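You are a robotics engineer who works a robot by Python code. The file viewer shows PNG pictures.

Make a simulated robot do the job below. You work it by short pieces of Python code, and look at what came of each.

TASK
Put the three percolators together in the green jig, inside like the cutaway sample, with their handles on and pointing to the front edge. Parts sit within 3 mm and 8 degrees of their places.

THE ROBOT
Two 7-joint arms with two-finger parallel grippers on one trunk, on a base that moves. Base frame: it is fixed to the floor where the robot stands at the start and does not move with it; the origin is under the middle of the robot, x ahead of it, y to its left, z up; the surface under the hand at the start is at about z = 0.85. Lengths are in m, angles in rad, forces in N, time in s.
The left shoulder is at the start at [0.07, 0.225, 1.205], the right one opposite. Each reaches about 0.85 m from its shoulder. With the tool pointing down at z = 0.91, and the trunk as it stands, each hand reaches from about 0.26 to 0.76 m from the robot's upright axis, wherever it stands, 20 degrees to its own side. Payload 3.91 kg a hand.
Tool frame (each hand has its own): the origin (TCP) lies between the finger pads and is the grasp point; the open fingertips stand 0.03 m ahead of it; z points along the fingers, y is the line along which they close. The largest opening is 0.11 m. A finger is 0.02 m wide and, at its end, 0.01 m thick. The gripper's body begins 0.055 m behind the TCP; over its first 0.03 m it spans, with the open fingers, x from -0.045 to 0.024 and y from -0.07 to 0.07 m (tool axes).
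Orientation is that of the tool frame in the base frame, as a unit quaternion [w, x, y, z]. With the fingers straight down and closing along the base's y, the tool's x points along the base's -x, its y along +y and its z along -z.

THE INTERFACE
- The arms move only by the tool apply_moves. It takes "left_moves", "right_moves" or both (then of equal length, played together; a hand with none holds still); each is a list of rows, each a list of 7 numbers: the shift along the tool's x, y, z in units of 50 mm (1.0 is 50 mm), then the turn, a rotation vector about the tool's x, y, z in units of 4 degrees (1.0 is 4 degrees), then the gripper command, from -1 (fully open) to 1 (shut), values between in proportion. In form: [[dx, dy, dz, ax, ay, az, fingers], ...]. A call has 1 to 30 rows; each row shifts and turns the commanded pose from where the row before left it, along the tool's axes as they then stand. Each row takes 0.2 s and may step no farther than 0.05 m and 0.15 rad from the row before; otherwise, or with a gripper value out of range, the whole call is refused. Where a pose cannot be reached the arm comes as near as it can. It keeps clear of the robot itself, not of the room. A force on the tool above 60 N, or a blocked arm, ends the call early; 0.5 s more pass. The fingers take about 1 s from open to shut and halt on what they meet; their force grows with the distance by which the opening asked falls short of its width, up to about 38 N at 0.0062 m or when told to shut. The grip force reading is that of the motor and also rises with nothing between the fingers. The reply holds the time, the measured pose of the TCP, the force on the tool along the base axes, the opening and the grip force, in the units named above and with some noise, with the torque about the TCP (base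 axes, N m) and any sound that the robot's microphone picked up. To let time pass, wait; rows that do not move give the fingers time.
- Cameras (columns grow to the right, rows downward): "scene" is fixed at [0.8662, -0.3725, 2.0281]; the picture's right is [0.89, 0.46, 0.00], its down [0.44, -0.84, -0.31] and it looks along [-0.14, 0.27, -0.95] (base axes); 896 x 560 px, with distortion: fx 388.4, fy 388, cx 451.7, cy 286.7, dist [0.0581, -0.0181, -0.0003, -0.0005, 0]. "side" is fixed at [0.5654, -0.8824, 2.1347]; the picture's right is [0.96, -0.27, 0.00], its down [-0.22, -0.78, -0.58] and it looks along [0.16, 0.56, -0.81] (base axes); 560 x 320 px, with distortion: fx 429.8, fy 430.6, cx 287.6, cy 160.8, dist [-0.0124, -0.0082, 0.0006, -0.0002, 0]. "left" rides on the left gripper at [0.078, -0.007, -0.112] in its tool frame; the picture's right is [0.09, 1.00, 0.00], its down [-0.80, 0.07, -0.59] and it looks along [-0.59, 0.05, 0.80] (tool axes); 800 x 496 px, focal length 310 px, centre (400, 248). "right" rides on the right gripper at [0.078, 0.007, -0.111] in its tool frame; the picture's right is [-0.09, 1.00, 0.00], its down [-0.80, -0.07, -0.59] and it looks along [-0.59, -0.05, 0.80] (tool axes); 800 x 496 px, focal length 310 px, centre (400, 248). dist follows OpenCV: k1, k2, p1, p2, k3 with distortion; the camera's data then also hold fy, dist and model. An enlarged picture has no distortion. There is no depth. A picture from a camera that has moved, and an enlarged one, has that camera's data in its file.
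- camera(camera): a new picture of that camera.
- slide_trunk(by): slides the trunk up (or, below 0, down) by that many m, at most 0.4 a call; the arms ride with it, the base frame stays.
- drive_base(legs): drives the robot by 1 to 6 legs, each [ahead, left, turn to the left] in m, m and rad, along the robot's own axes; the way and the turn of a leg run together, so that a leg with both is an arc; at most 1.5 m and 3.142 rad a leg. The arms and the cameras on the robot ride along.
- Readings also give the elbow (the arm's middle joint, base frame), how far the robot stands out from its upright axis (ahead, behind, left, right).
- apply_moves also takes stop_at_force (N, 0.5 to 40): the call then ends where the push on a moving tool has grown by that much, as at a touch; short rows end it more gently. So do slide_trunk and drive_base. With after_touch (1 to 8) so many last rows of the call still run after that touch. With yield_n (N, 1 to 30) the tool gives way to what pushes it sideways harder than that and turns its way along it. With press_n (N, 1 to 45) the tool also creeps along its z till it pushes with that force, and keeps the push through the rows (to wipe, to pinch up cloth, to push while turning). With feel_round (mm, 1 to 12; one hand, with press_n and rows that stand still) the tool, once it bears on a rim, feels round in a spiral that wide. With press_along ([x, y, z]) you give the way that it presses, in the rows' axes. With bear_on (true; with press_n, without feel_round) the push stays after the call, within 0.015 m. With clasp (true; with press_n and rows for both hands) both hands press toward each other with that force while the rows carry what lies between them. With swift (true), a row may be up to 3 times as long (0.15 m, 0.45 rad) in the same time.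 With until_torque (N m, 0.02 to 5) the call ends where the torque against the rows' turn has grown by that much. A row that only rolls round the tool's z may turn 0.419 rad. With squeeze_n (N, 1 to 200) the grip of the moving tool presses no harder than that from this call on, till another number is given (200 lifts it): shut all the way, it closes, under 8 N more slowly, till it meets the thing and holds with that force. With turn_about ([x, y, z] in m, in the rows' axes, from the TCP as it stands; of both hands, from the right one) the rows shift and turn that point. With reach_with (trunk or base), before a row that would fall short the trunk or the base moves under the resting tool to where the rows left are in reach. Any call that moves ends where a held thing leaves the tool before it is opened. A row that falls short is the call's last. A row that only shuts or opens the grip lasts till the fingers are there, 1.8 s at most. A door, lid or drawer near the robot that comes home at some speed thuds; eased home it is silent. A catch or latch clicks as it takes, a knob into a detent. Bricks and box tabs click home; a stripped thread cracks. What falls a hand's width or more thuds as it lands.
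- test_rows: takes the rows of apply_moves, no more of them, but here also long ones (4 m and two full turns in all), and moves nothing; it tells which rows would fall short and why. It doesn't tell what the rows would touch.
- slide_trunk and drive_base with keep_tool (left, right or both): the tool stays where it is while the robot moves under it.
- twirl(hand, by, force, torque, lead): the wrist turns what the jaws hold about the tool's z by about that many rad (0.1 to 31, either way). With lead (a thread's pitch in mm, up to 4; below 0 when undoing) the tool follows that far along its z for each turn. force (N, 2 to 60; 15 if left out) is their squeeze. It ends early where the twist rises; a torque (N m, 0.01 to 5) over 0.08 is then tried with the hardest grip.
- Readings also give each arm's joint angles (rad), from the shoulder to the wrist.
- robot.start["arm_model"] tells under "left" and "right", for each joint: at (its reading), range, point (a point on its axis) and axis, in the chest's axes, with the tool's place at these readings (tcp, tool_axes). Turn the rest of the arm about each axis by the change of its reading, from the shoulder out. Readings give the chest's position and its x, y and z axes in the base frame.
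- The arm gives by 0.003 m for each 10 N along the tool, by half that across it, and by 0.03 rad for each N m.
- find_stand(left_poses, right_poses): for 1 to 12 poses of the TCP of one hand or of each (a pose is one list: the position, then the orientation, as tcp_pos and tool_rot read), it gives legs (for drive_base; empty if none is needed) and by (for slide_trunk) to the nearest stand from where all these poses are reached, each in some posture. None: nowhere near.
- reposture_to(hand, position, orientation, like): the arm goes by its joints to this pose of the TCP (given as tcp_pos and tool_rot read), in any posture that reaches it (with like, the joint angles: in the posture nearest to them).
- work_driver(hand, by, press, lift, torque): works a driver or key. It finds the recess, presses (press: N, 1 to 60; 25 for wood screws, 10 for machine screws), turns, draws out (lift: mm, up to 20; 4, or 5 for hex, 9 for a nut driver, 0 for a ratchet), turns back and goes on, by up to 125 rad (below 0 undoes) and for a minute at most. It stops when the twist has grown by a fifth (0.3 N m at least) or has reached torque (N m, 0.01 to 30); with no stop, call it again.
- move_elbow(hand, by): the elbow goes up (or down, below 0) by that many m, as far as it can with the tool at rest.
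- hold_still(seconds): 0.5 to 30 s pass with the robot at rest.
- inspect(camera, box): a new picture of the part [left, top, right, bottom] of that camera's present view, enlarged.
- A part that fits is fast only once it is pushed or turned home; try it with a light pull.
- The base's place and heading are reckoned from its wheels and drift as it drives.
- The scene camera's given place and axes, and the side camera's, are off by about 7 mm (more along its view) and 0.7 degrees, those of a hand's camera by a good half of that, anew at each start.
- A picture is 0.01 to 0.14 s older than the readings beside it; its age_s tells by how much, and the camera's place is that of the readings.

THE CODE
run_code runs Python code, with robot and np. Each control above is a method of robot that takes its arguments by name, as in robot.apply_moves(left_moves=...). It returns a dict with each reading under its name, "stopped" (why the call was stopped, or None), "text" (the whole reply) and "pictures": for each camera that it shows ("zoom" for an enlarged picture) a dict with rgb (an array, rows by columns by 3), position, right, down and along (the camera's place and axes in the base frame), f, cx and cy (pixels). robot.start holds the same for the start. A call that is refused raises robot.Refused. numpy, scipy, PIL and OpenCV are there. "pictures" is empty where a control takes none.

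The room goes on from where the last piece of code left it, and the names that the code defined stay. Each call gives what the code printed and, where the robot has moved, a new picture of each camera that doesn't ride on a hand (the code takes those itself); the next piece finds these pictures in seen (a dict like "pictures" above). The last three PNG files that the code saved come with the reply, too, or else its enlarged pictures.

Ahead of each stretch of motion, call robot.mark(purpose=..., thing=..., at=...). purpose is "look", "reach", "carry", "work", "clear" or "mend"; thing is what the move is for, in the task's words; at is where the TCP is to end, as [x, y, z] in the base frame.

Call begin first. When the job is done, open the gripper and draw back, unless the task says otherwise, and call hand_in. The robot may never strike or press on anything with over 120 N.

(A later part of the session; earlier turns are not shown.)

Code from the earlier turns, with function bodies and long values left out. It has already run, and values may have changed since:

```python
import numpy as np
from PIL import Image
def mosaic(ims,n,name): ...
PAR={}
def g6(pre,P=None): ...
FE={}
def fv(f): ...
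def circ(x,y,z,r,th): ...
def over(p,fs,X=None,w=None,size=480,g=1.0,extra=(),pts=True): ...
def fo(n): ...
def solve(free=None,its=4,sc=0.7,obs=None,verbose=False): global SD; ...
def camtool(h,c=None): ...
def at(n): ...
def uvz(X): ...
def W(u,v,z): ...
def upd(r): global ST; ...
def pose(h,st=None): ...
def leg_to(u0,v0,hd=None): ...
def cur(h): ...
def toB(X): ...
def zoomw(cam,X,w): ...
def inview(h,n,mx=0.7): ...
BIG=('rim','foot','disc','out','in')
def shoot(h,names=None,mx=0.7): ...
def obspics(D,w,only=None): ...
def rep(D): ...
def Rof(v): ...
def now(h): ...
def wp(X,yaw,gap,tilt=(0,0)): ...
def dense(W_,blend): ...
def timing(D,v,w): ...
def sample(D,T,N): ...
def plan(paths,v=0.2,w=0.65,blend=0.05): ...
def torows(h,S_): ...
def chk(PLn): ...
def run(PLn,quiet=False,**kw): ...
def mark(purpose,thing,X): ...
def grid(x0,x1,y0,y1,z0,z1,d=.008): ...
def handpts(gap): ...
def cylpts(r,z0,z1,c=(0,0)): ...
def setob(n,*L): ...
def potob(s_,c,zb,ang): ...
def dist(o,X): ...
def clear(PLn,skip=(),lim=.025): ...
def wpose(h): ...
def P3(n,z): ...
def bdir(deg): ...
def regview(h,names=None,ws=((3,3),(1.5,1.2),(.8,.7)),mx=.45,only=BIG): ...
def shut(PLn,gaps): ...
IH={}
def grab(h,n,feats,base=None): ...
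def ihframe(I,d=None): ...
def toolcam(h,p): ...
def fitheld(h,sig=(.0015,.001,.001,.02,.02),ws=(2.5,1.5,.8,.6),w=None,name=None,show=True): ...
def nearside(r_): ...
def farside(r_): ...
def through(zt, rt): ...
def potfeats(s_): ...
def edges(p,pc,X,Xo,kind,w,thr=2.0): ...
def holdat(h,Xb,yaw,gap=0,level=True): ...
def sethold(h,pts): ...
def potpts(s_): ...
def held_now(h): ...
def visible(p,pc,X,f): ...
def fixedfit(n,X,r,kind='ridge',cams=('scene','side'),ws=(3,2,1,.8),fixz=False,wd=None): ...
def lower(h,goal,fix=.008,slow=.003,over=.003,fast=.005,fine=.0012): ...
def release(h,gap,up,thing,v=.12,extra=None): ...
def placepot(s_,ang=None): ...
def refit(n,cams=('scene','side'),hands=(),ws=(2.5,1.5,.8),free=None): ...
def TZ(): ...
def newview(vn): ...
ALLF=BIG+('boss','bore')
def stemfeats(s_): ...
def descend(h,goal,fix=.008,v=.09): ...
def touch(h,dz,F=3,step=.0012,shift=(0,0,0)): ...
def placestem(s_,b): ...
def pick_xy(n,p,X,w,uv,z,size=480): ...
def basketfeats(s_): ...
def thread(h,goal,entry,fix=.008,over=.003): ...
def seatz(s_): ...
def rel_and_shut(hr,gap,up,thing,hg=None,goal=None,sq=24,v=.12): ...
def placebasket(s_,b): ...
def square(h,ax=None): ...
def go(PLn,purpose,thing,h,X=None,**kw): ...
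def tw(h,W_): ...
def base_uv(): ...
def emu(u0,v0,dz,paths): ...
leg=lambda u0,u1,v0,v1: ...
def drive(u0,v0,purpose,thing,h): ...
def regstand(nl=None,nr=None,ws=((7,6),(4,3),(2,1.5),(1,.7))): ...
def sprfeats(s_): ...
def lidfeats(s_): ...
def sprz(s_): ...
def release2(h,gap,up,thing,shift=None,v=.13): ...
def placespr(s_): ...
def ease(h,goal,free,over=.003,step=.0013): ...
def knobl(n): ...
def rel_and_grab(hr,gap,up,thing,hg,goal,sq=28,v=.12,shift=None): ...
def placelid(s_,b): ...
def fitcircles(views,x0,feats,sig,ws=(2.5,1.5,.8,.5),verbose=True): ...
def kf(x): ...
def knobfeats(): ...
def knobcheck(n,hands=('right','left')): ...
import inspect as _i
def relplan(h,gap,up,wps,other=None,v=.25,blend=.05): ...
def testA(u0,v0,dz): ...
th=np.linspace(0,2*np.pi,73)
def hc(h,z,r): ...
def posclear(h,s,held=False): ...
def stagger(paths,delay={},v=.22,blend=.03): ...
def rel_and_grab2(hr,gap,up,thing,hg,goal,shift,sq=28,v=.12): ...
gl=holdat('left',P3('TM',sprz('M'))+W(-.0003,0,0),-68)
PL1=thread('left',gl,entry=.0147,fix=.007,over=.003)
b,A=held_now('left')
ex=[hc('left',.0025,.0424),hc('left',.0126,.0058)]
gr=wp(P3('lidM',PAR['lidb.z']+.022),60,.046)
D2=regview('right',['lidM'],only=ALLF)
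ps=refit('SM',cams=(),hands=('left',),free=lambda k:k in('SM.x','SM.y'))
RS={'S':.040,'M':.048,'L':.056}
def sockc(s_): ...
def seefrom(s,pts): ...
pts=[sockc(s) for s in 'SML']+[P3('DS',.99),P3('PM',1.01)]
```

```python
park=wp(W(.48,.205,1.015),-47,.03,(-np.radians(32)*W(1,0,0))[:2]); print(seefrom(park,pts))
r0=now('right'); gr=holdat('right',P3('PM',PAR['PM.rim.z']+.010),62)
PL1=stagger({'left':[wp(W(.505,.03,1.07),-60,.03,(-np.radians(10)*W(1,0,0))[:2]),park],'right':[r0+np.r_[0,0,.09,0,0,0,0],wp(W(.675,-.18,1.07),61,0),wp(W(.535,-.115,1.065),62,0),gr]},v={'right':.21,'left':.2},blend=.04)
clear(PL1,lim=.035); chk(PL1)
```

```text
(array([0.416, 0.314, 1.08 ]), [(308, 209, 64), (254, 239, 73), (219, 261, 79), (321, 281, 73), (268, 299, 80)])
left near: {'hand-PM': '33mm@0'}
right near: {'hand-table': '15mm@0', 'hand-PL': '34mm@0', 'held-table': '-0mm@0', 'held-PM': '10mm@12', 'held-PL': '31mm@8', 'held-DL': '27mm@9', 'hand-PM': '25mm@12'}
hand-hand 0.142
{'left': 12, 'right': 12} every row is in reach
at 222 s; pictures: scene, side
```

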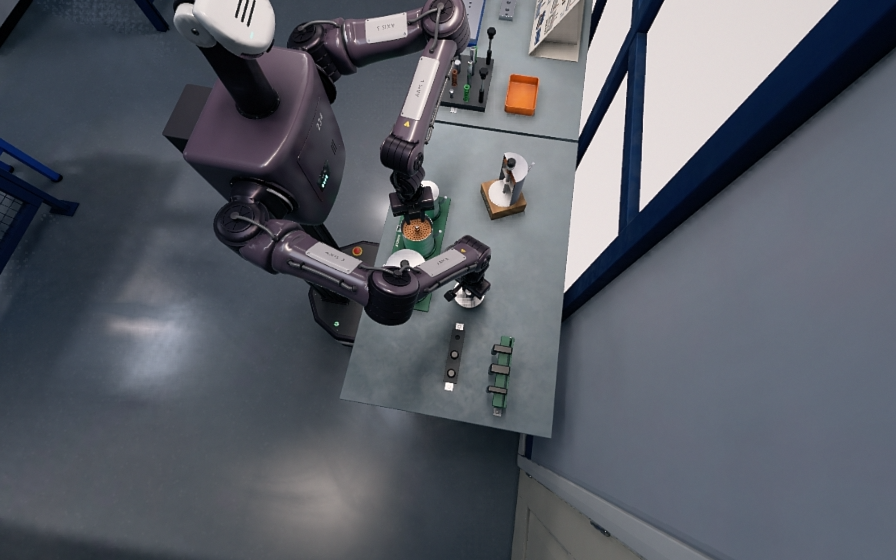

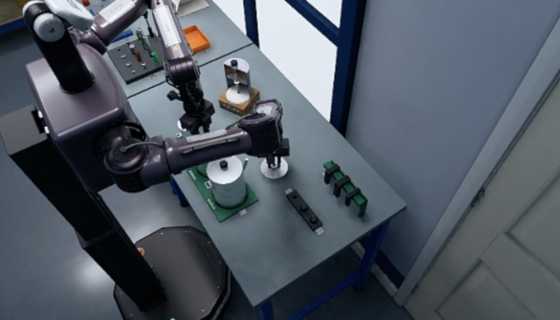

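```python
r=go(PL1,'carry','middle lid','right')
D2=regview('right',['PM','ringM','ringS'])
fitheld('right',sig=(.001,.001,.0005,.004,.004),show=False)
b,A=held_now('right'); print('lid off',(uvz(b-P3('PM',PAR['PM.rim.z']))*1e3).round(1),A[:,2].round(4))
ex=[hc('right',PAR['lid.z']-TZ(),.0492),hc('right',PAR['lidb.z']-TZ(),.0068)]
mosaic([over(zoomw('right',P3('PM',.99),.16),fo('PM'),P3('PM',.995),.14,800,.7,extra=ex),over(zoomw('left',P3('PM',.99),.16),fo('PM'),P3('PM',.995),.14,800,.7,extra=ex)],2,'a1.png')
Image.fromarray(robot.camera(camera='left')['pictures']['left']['rgb']).save('a2.png')
```

```text
left uvz [0.4796 0.2047 1.0164] err mm [-0.4 -0.3  1.4] deg [-0.24  0.08  0.24] gap 0.0303 grip 0.1 F [-0.4, -0.7, 0.1] q [1.782, 1.873, -2.086, 2.142, -1.192, 0.314, 1.018]
right uvz [ 0.5174 -0.1097  1.045 ] err mm [-0.7  0.5 -0.3] deg [-0.36 -0.39  0.07] gap 0.0234 grip 25.5 F [-0.1, 0.5, -1.6] q [1.796, 0.14, -1.887, 2.032, -1.222, 0.077, 2.358]
t 225.4 stopped None ["left joints allow a turn about the tool's z of: [4.014, -1.92]", "right joints allow a turn about the tool's z of: [0.698, -5.236]"] chest z 1.3469
right view [-0.62  0.67  0.62 -0.2  -0.74  0.2 ] {'PM': [], 'ringM': [(30, 0.21), (32, 0.09)], 'ringS': [(11, 0.06)]}
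right lidM base in tool mm [ 0.5 -0.2 44.7] axis [ 0.006   0.0027 -1.    ] chg [-0.1  0.1 -0.3  1.7 -8.5] sd [0.1 0.  0.1 2.3 3. ] [(76, 0.75), (39, 0.38), (28, 0.27)]
lid off [0.3 0.8 9.9] [-0.0026 -0.0013  1.    ]
at 225 s; pictures: scene, side, a1.png, a2.png
```

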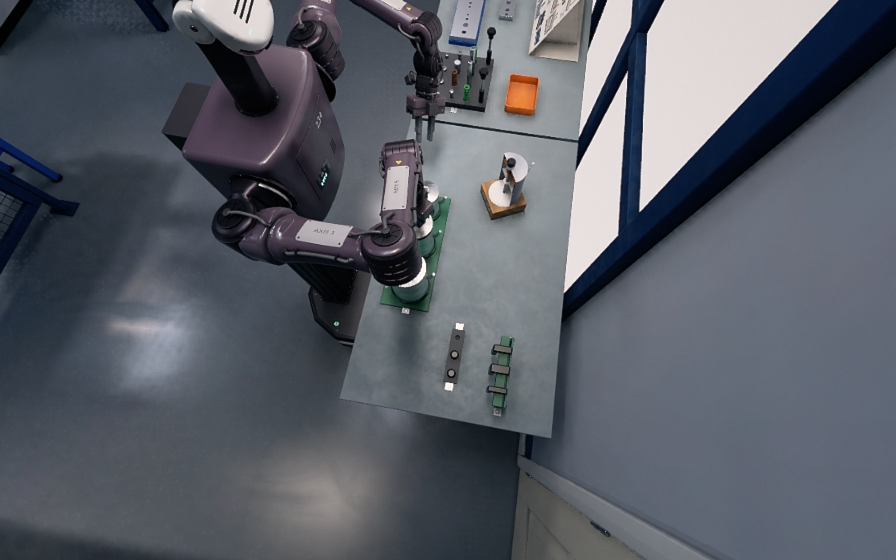

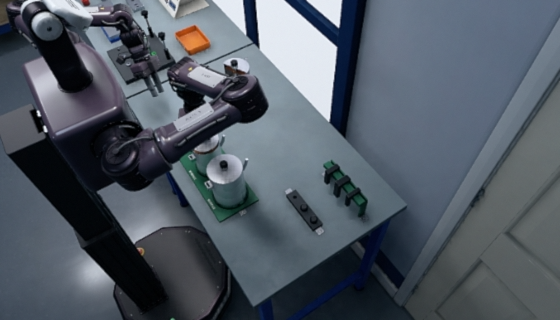

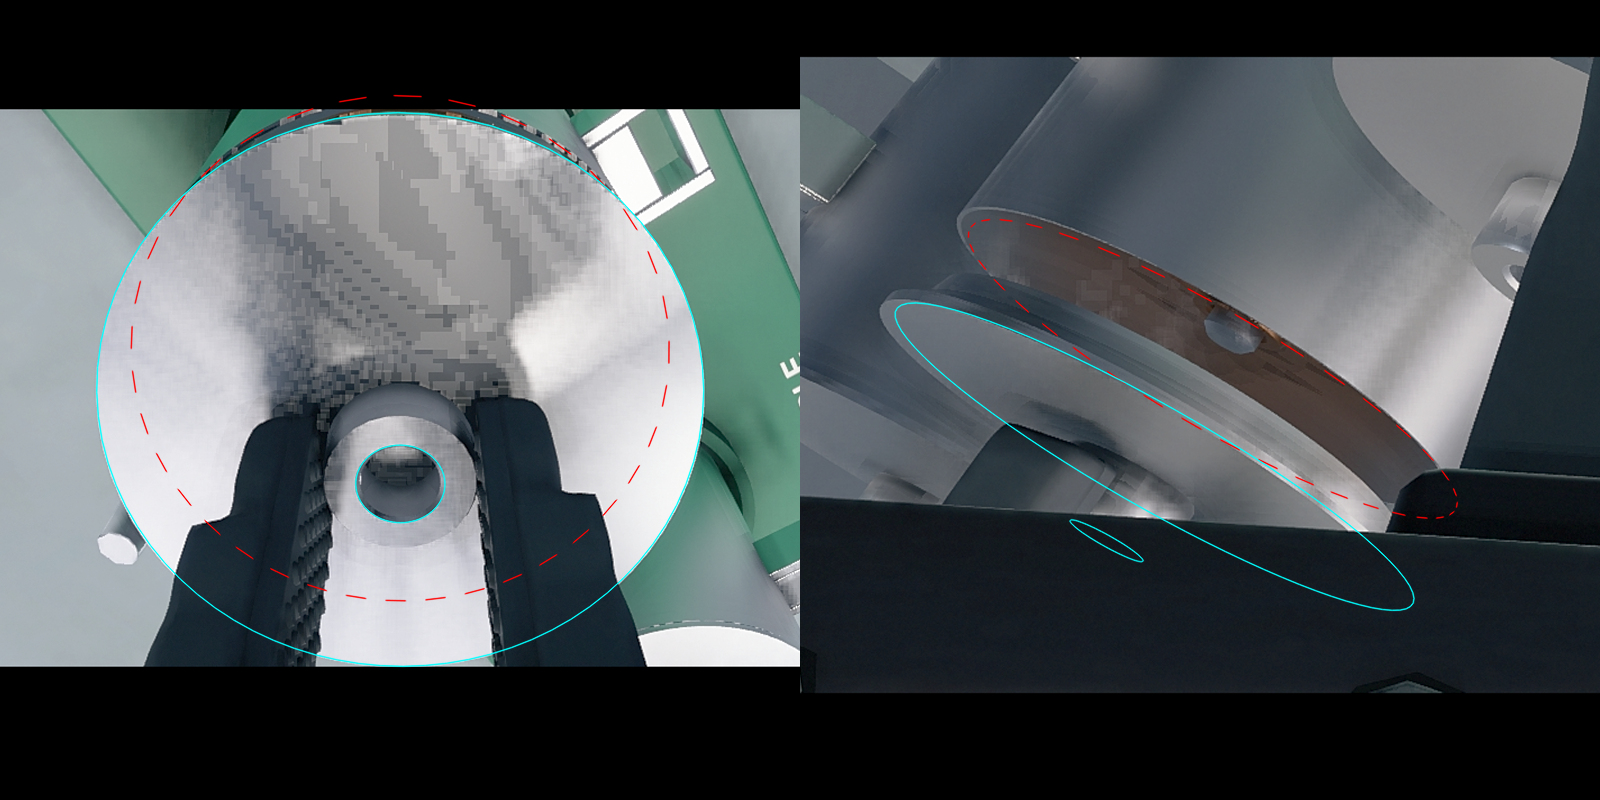

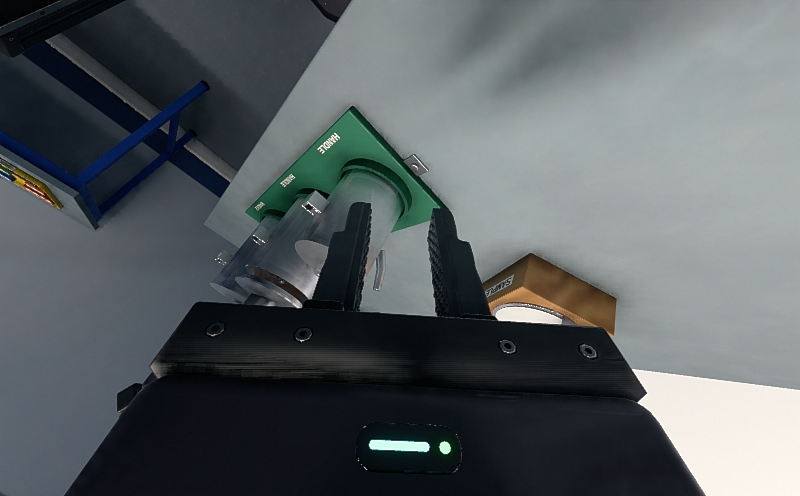

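```python
Xc=P3('PM',.99)+W(-.016,-.03,0)
pz=zoomw('right',Xc,.1)
mosaic([over(pz,fo('PM'),Xc,.09,1000,.7,extra=ex)],1,'a1.png')
```

```text
at 225 s; pictures: a1.png
```

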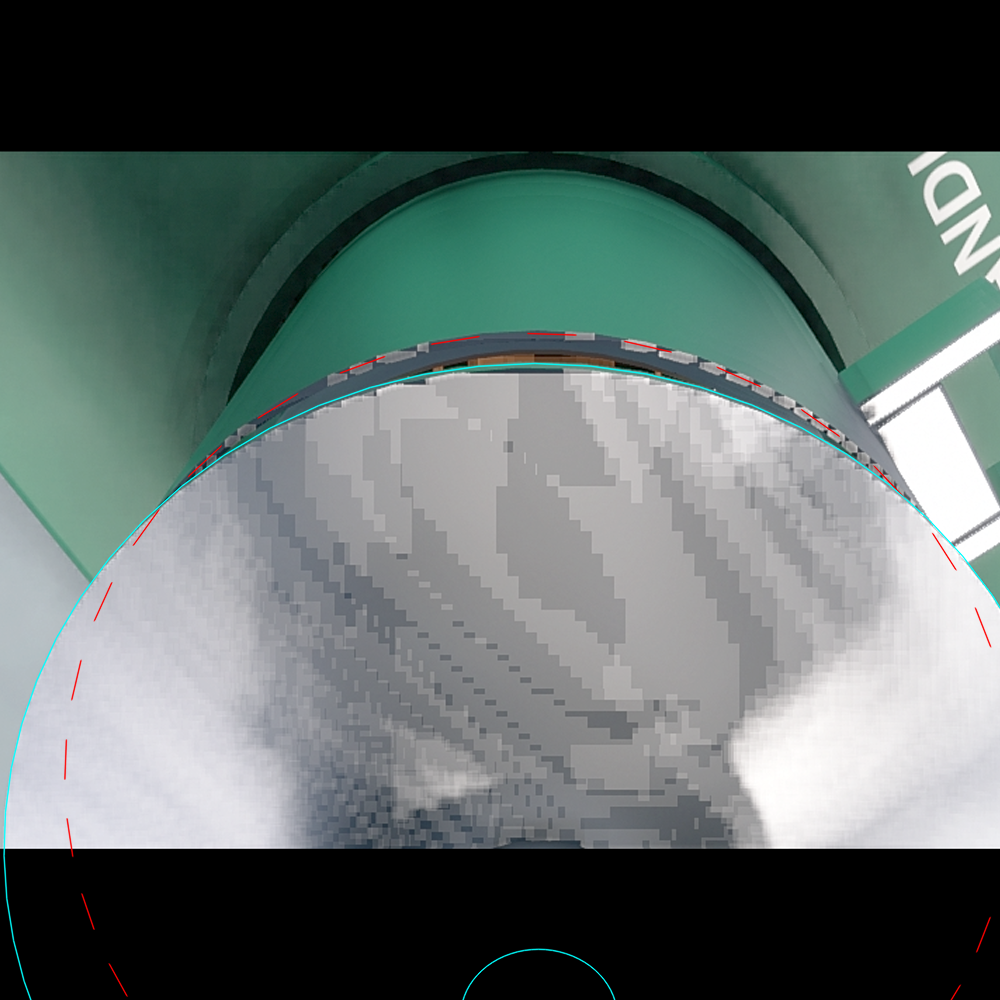

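```python
gr=holdat('right',P3('PM',PAR['PM.rim.z']-.007),62)
PL1=ease('right',gr,free=.0095); print(len(PL1['right']))
r=go(PL1,'carry','middle lid','right',X=gr,stop_at_force=4)
D2=regview('right',['ringM','ringS'])
b,A=held_now('right'); print('lid off',(uvz(b-P3('PM',PAR['PM.rim.z']-.007))*1e3).round(1),A[:,2].round(4))
ex=[hc('right',PAR['lid.z']-TZ(),.0492)]
mosaic([over(zoomw('right',P3('PM',.99),.16),fo('PM'),P3('PM',.995),.14,800,.7,extra=ex),over(zoomw('left',P3('PM',.99),.16),[],P3('PM',.995),.14,800,.7)],2,'a1.png')
```

```text
12
right uvz [ 0.5178 -0.1085  1.0287] err mm [-0.5  1.6  3.8] deg [ 0.13 -0.01 -0.07] gap 0.0234 grip 25.1 F [0.0, 0.9, -0.7] q [1.763, 0.133, -1.92, 2.012, -1.203, 0.04, 2.334]
t 228.3 stopped stopped in row 12 (right hand): the force on the tool changed by as much as was asked; the commanded pose now lies on the row's line, as far along as the tool got ["right joints allow a turn about the tool's z of: [0.698, -4.887]", "stopped in row 12 (right hand): the force on the tool changed by as much as was asked; the commanded pose now lies on the row's line, as far along as the tool got"] chest z 1.3469
right view [-2.22 -0.98 -0.23  0.61 -1.15 -0.32] {'ringM': [(30, 0.12), (31, 0.11)], 'ringS': [(8, 0.12), (13, 0.08)]}
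lid off [ 1.1 -0.6  0.3] [-0.002  0.001  1.   ]
at 228 s; pictures: scene, side, a1.png
```

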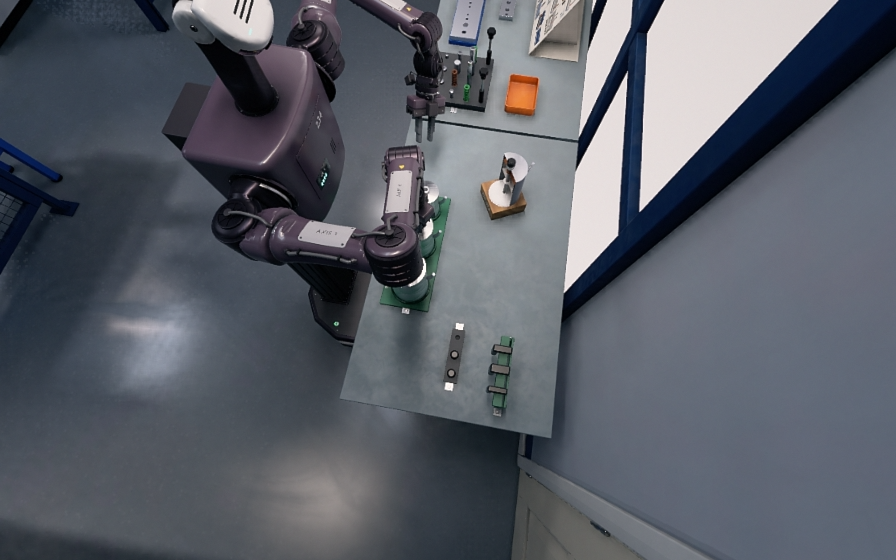

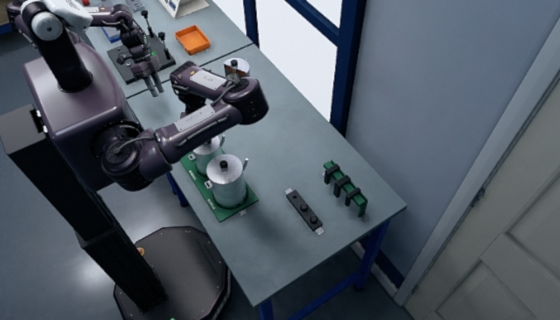

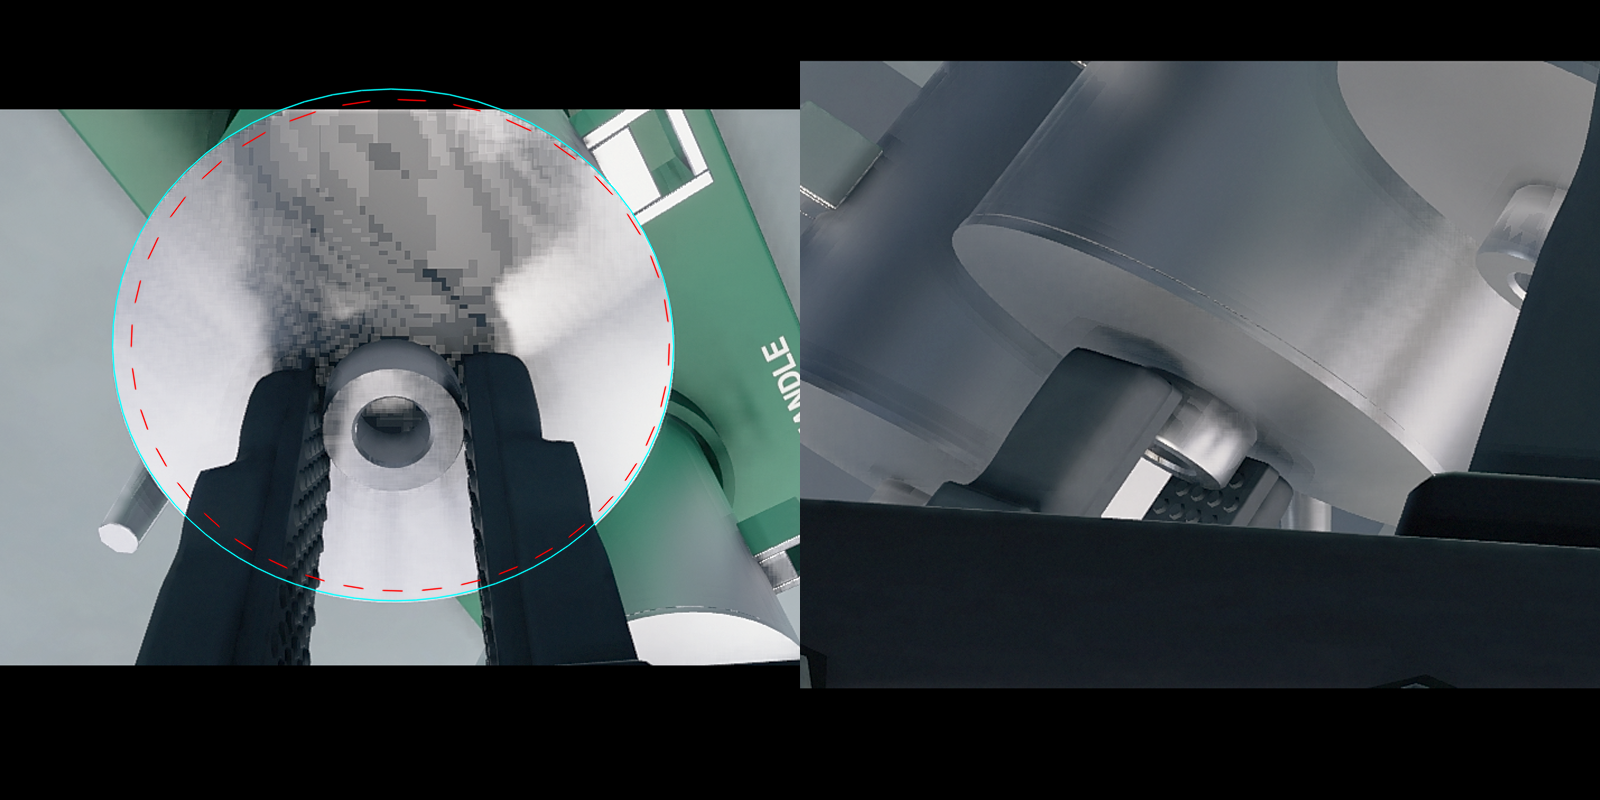

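```python
bM,_=held_now('right'); sh=W(-.0007,.0004,0)
r=release2('right',.04,.045,'middle lid',shift=sh); placelid('M',bM+sh)
D2=regview('right',['ringM','ringS'])
ps=refit('DM',cams=(),hands=('right',),free=lambda k:k in('DM.x','DM.y')); print('lid-pot',(uvz(P3('DM',0)-P3('PM',0))*1e3).round(1))
mosaic([over(ps[0],fo('DM'),None,None,700,.7)],1,'a1.png')
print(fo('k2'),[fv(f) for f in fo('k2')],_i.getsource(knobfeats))
gr=wp(P3('k2',.955),55,.046)
PL1=plan({'right':[wp(W(.63,-.2,1.095),58,.046),wp(W(.69,-.42,1.04),55,.046),gr]},v=.25,blend=.05); clear(PL1,lim=.035); chk(PL1)
```

```text
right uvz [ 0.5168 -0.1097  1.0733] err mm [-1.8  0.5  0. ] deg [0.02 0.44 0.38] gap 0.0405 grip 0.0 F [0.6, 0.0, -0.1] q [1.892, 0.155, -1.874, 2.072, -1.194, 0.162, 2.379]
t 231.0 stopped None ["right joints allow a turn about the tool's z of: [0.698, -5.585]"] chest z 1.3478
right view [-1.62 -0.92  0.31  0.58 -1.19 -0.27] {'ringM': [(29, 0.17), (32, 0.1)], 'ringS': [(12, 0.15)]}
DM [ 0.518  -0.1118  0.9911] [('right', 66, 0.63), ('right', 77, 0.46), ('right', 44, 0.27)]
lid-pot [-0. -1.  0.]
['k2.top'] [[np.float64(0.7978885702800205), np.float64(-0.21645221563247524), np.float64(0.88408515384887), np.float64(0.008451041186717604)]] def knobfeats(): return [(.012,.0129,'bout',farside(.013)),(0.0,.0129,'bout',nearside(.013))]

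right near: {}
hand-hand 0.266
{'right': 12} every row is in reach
at 231 s; pictures: scene, side, a1.png
```

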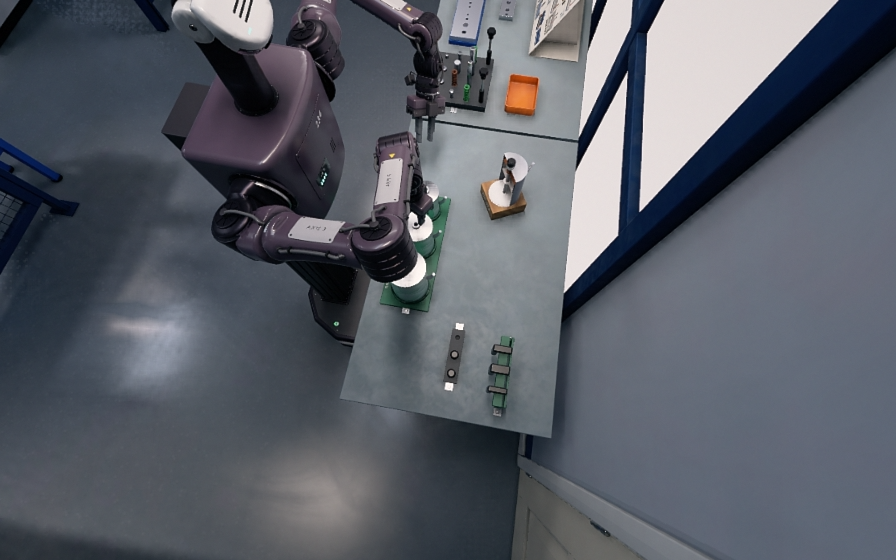

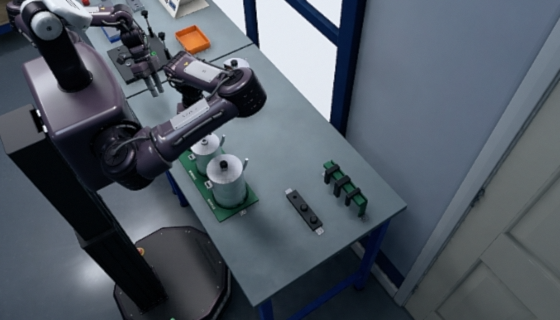

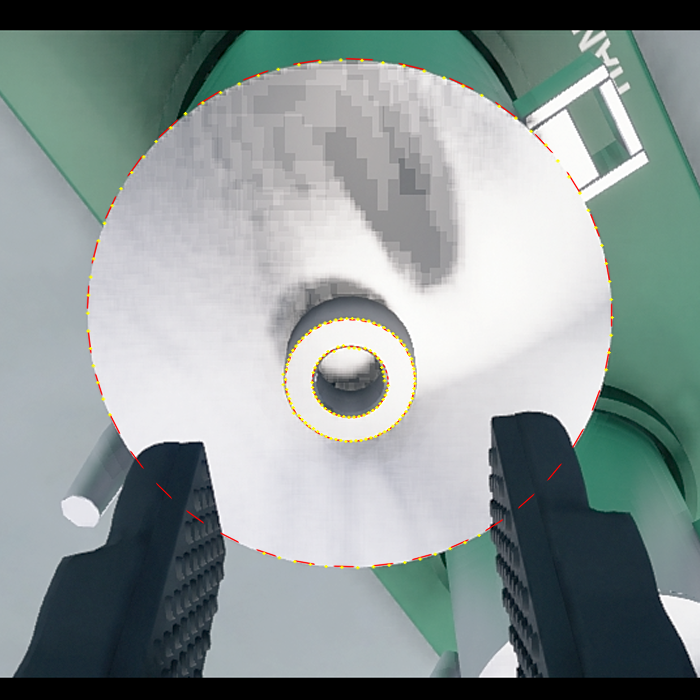

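```python
r=go(PL1,'reach','knob','right')
D2=regview('right',['k2','k3'],ws=((3,3),(1.5,1.2),(.8,.7)),only=('top',)) if False else None
a=robot.camera(camera='right')['pictures']['right']; Image.fromarray(a['rgb']).save('a2.png')
pk=[zoomw('right',P3(k,.88),.06) for k in('k2','k3')]
kz=PAR['k.z']
mosaic([over(p,fo(k),P3(k,.88),.045,700,.5,extra=[circ(*P3(k,kz-.016),.0129,th),circ(*P3(k,kz-.004),.0129,th)]) for p,k in zip(pk,('k2','k3'))],2,'a1.png')
```

```text
right uvz [ 0.6945 -0.4479  0.9567] err mm [0.8 1.9 1.7] deg [ 0.37  0.2  -0.12] gap 0.045 grip 0.0 F [-0.5, -0.6, -0.6] q [1.66, 0.88, -2.142, 1.534, -1.066, 0.072, 1.258]
t 234.0 stopped None ["right joints allow a turn about the tool's z of: [1.745, -4.363]"] chest z 1.3491
at 234 s; pictures: scene, side, a2.png, a1.png
```

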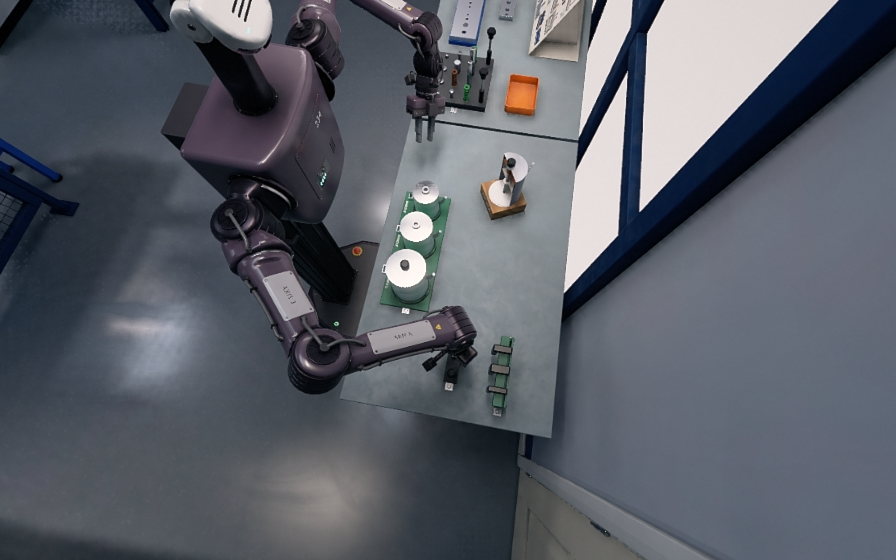

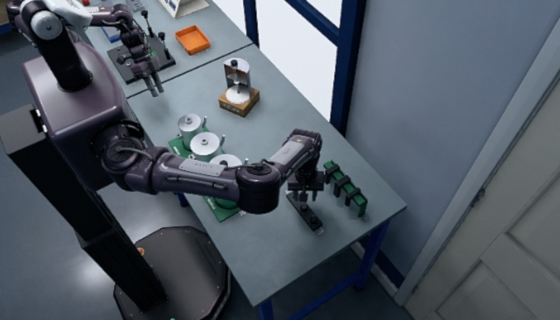

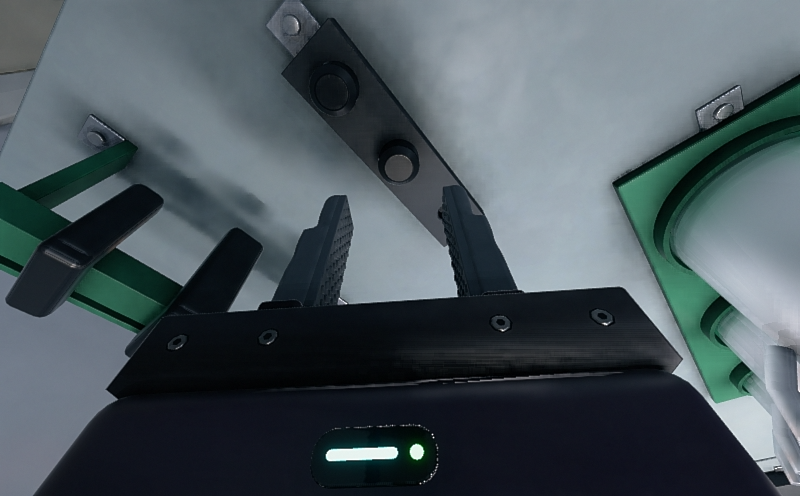

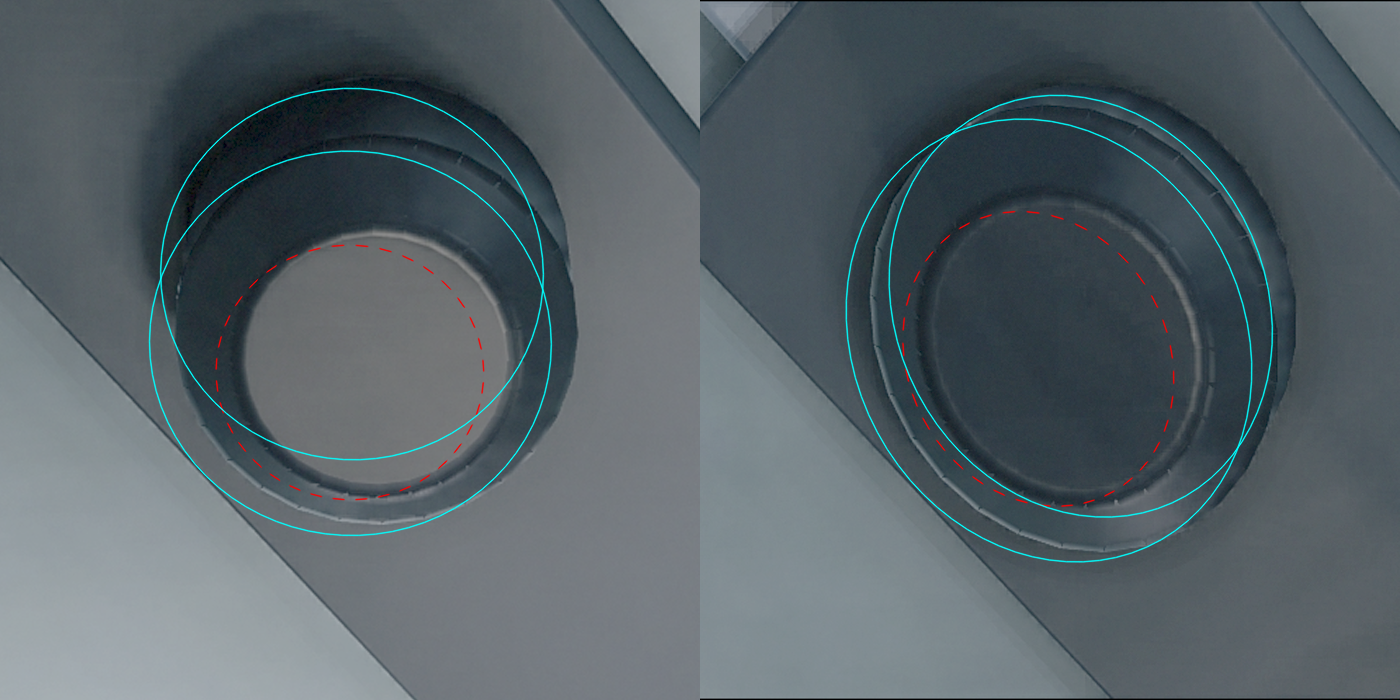

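```python
print(FE['k2.top'])
D2=shoot('right',['ringL','k2','k3']); vn=cur('right')[1]
# start from the seen offset
PAR[f'vw.{vn}.0']=0
for w_,sc in((3,3),(2,1.5),(1,1),(.6,.7)):
    obspics(D2,w_,BIG+('top',)); solve(free=lambda n:n.startswith('vw.'+vn+'.'),sc=sc,its=4)
print((g6('vw.'+vn)*1e3).round(2),rep(D2))
mosaic([over(D2[k],fo(k),P3(k,.88),.045,600,.5,extra=[circ(*P3(k,kz-.016),.0129,th),circ(*P3(k,kz-.004),.0129,th)]) for k in('k2','k3')]+[over(D2['ringL'],fo('ringL'),None,None,600,.6)],3,'a1.png')
HV2=zoomw('right',W(.815,-.534,.94),.14); Image.fromarray(np.clip((HV2['rgb']/255.)**.55*255,0,255).astype(np.uint8)).save('a2.png')
```

```text
('k2.x', 'k2.y', 'k.z', 'k.r', 'bin')
[-1.37  0.92 -0.27 -0.37 -1.83  0.33] {'ringL': [(26, 0.09), (26, 0.08)], 'k2': [(90, 0.32)], 'k3': [(90, 0.39)]}
at 234 s; pictures: a1.png, a2.png
```

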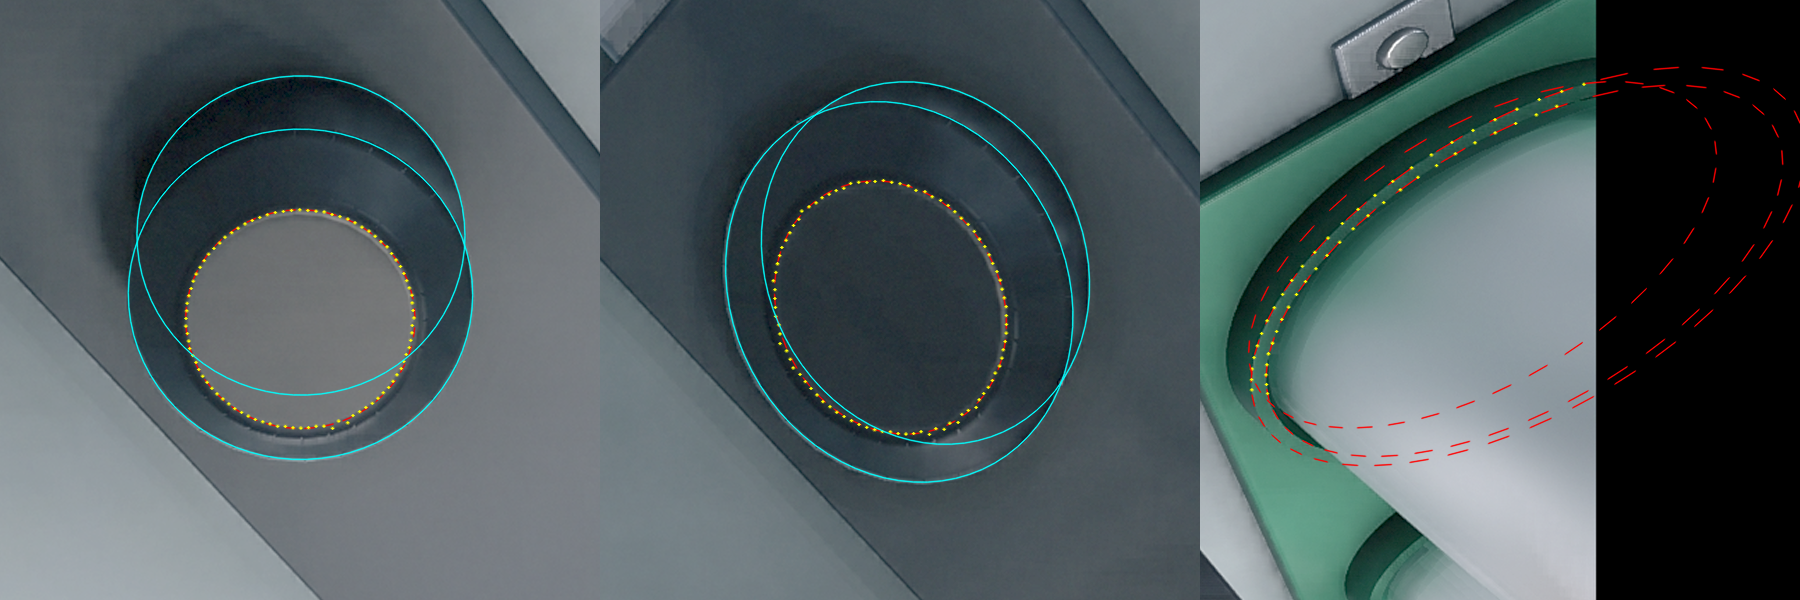

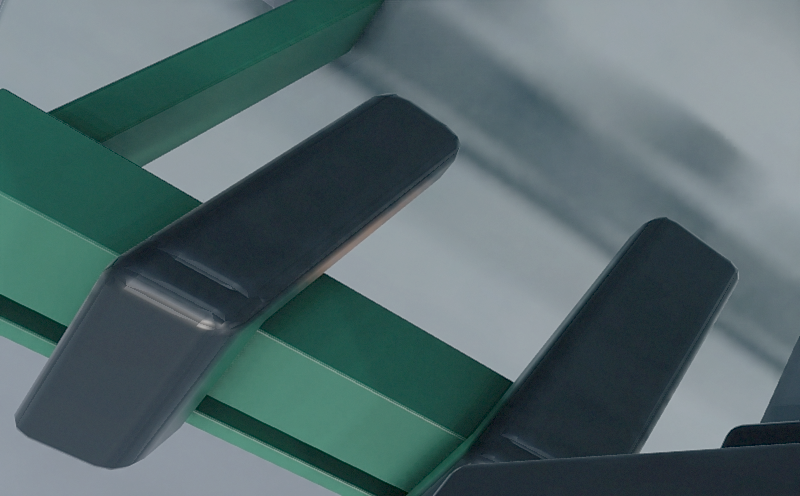

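```python
gr=wp(P3('k2',PAR['k.z']+.0165),55,.046)
PL1=shut(descend('right',gr,fix=.012,v=.12),{'right':0}); clear(PL1,skip=('k2',))
r=go(PL1,'reach','knob','right',squeeze_n=28)
def regknob(names):
    D2=shoot('right',names); vn=cur('right')[1]
    for w_,sc in((3,3),(2,1.5),(1,1),(.6,.7)):
        obspics(D2,w_,BIG+('top',)); solve(free=lambda n:n.startswith('vw.'+vn+'.'),sc=sc,its=4)
    print((g6('vw.'+vn)*1e3).round(2),rep(D2)); return D2
D2=regknob(['ringL','k2','k3'])
grab('right','k2',knobfeats(),base=P3('k2',PAR['k.z']-.016)); print((IH['right']['o']*1e3).round(1),IH['right']['A'][:,2].round(4))
mosaic([over(D2[k],fo(k),P3(k,.88),.05,700,.5,extra=[circ(*P3(k,kz-.016),.0129,th),circ(*P3(k,kz-.004),.0129,th)]) for k in('k2','k3')],2,'a1.png')
```

```text
right near: {'hand-k3': '22mm@7', 'hand-table': '20mm@7'}
hand-hand 0.6
right uvz [ 0.6919 -0.4507  0.9013] err mm [-1.8 -0.9  0.7] deg [-0.1  -0.54 -0.04] gap 0.0245 grip 25.3 F [-0.5, 0.5, 0.8] q [1.525, 0.82, -2.145, 1.431, -0.967, 0.04, 1.243]
t 236.7 stopped None ["right joints allow a turn about the tool's z of: [1.92, -4.363]"] chest z 1.3498
[-0.95 -0.03  2.08  1.23  1.1  -3.19] {'ringL': [], 'k2': [(70, 0.65)], 'k3': [(90, 0.63)]}
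[-1.1  0.1 31.4] [ 0.0101 -0.0043 -0.9999]
at 237 s; pictures: scene, side, a1.png
```

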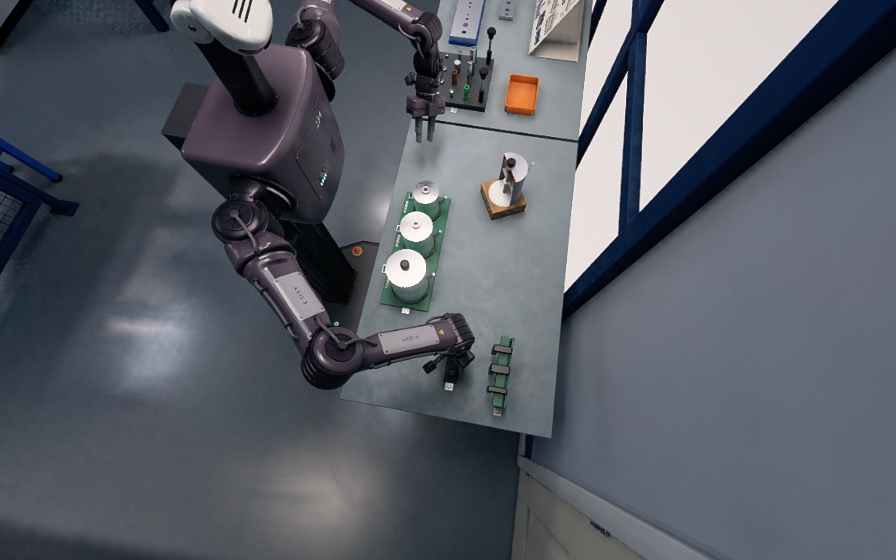

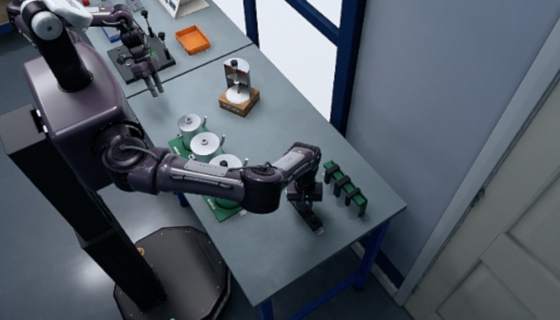

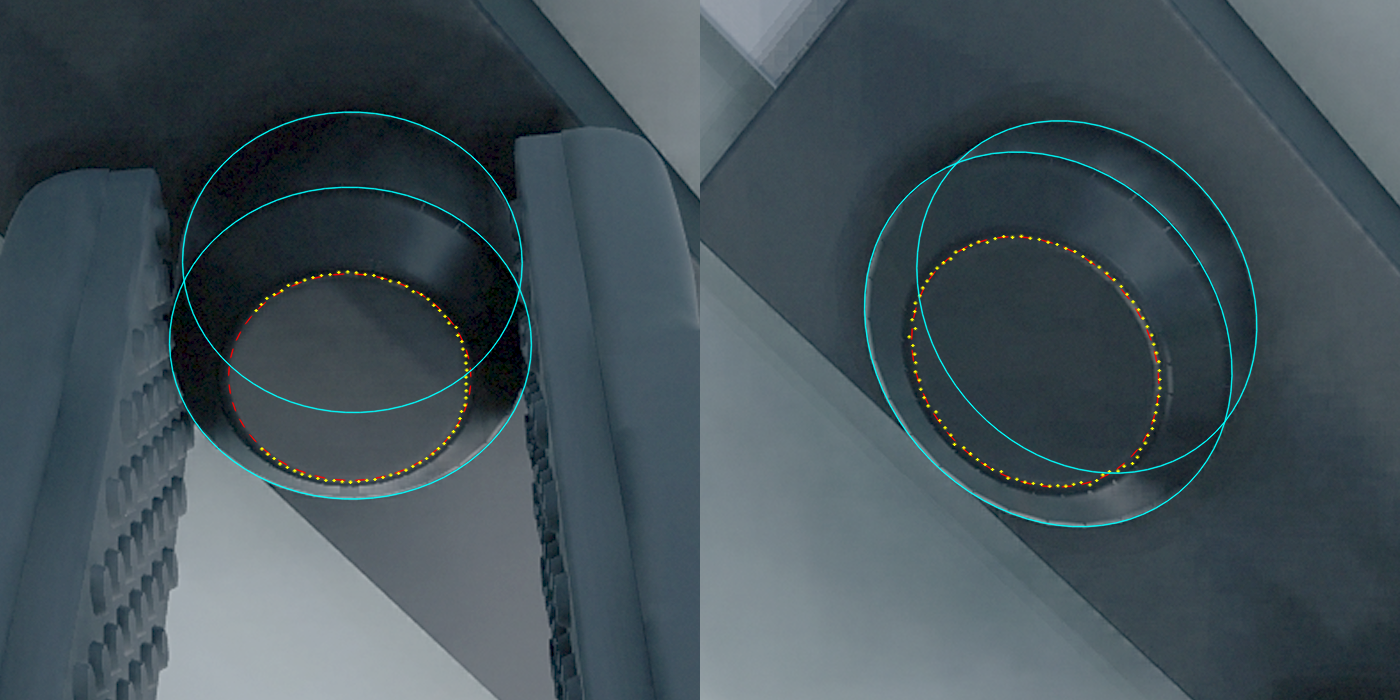

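```python
square('right',0.004); IH['right']['o']=np.array([-.0016,.0001,.0323]); sethold('right',np.vstack([cylpts(.013,0,.016),cylpts(.006,-.0102,0)]))
for k,v_ in(('DS.disc.z',.001),('DS.boss.z',.0157)): PAR[k]=PAR['PS.rim.z']+v_
r0=now('right'); gr=holdat('right',P3('DS',PAR['DS.boss.z']+.0102+.007),62)
PL1=plan({'right':[r0+np.r_[0,0,.06,0,0,0,0],wp(W(.65,-.14,1.07),58,0),wp(W(.535,.005,1.07),62,0),gr]},v=.25,blend=.035); clear(PL1,lim=.03)
r=go(PL1,'carry','knob','right')
D2=regview('right',['DS','ringS','ringM','DM'])
a=robot.camera(camera='right')['pictures']['right']; b_=robot.camera(camera='left')['pictures']['left']
Image.fromarray(np.hstack([b_['rgb'],a['rgb']])).save('a2.png')
b,A=held_now('right'); print('knob off',(uvz(b-P3('DS',PAR['DS.boss.z']))*1e3).round(1),A[:,2].round(4))
ex=[hc('right',0,.0129),hc('right',.012,.0129),hc('right',.016,.00845)]
mosaic([over(zoomw('right',P3('DS',.98),.13),fo('DS'),P3('DS',.985),.1,800,.6,extra=ex),over(zoomw('left',P3('DS',.99),.08),fo('DS'),P3('DS',.995),.07,800,.6,extra=ex)],2,'a1.png')
```

```text
right near: {'hand-k3': '23mm@0', 'hand-table': '18mm@0', 'held-k3': '28mm@0', 'held-table': '6mm@0', 'held-DS': '7mm@15', 'hand-DS': '20mm@15', 'held-PS': '23mm@15'}
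hand-hand 0.132
right uvz [0.5195 0.0176 1.0384] err mm [ 0.4 -0.4  2.9] deg [-0.13  0.42 -0.07] gap 0.0245 grip 25.3 F [0.3, 0.4, -0.2] q [1.785, -0.271, -1.88, 1.613, -1.192, 0.187, 2.374]
t 240.0 stopped None ["right joints allow a turn about the tool's z of: [0.698, -1.047]"] chest z 1.3454
right view [-0.97  0.02  2.06  1.41 -0.76 -1.53] {'DS': [(25, 0.94)], 'ringS': [(31, 0.23), (34, 0.13)], 'ringM': [(10, 0.25), (16, 0.21)], 'DM': [(27, 0.75)]}
knob off [ 2.1  0.  18.4] [-0.0023 -0.0056  1.    ]
at 240 s; pictures: scene, side, a2.png, a1.png
```

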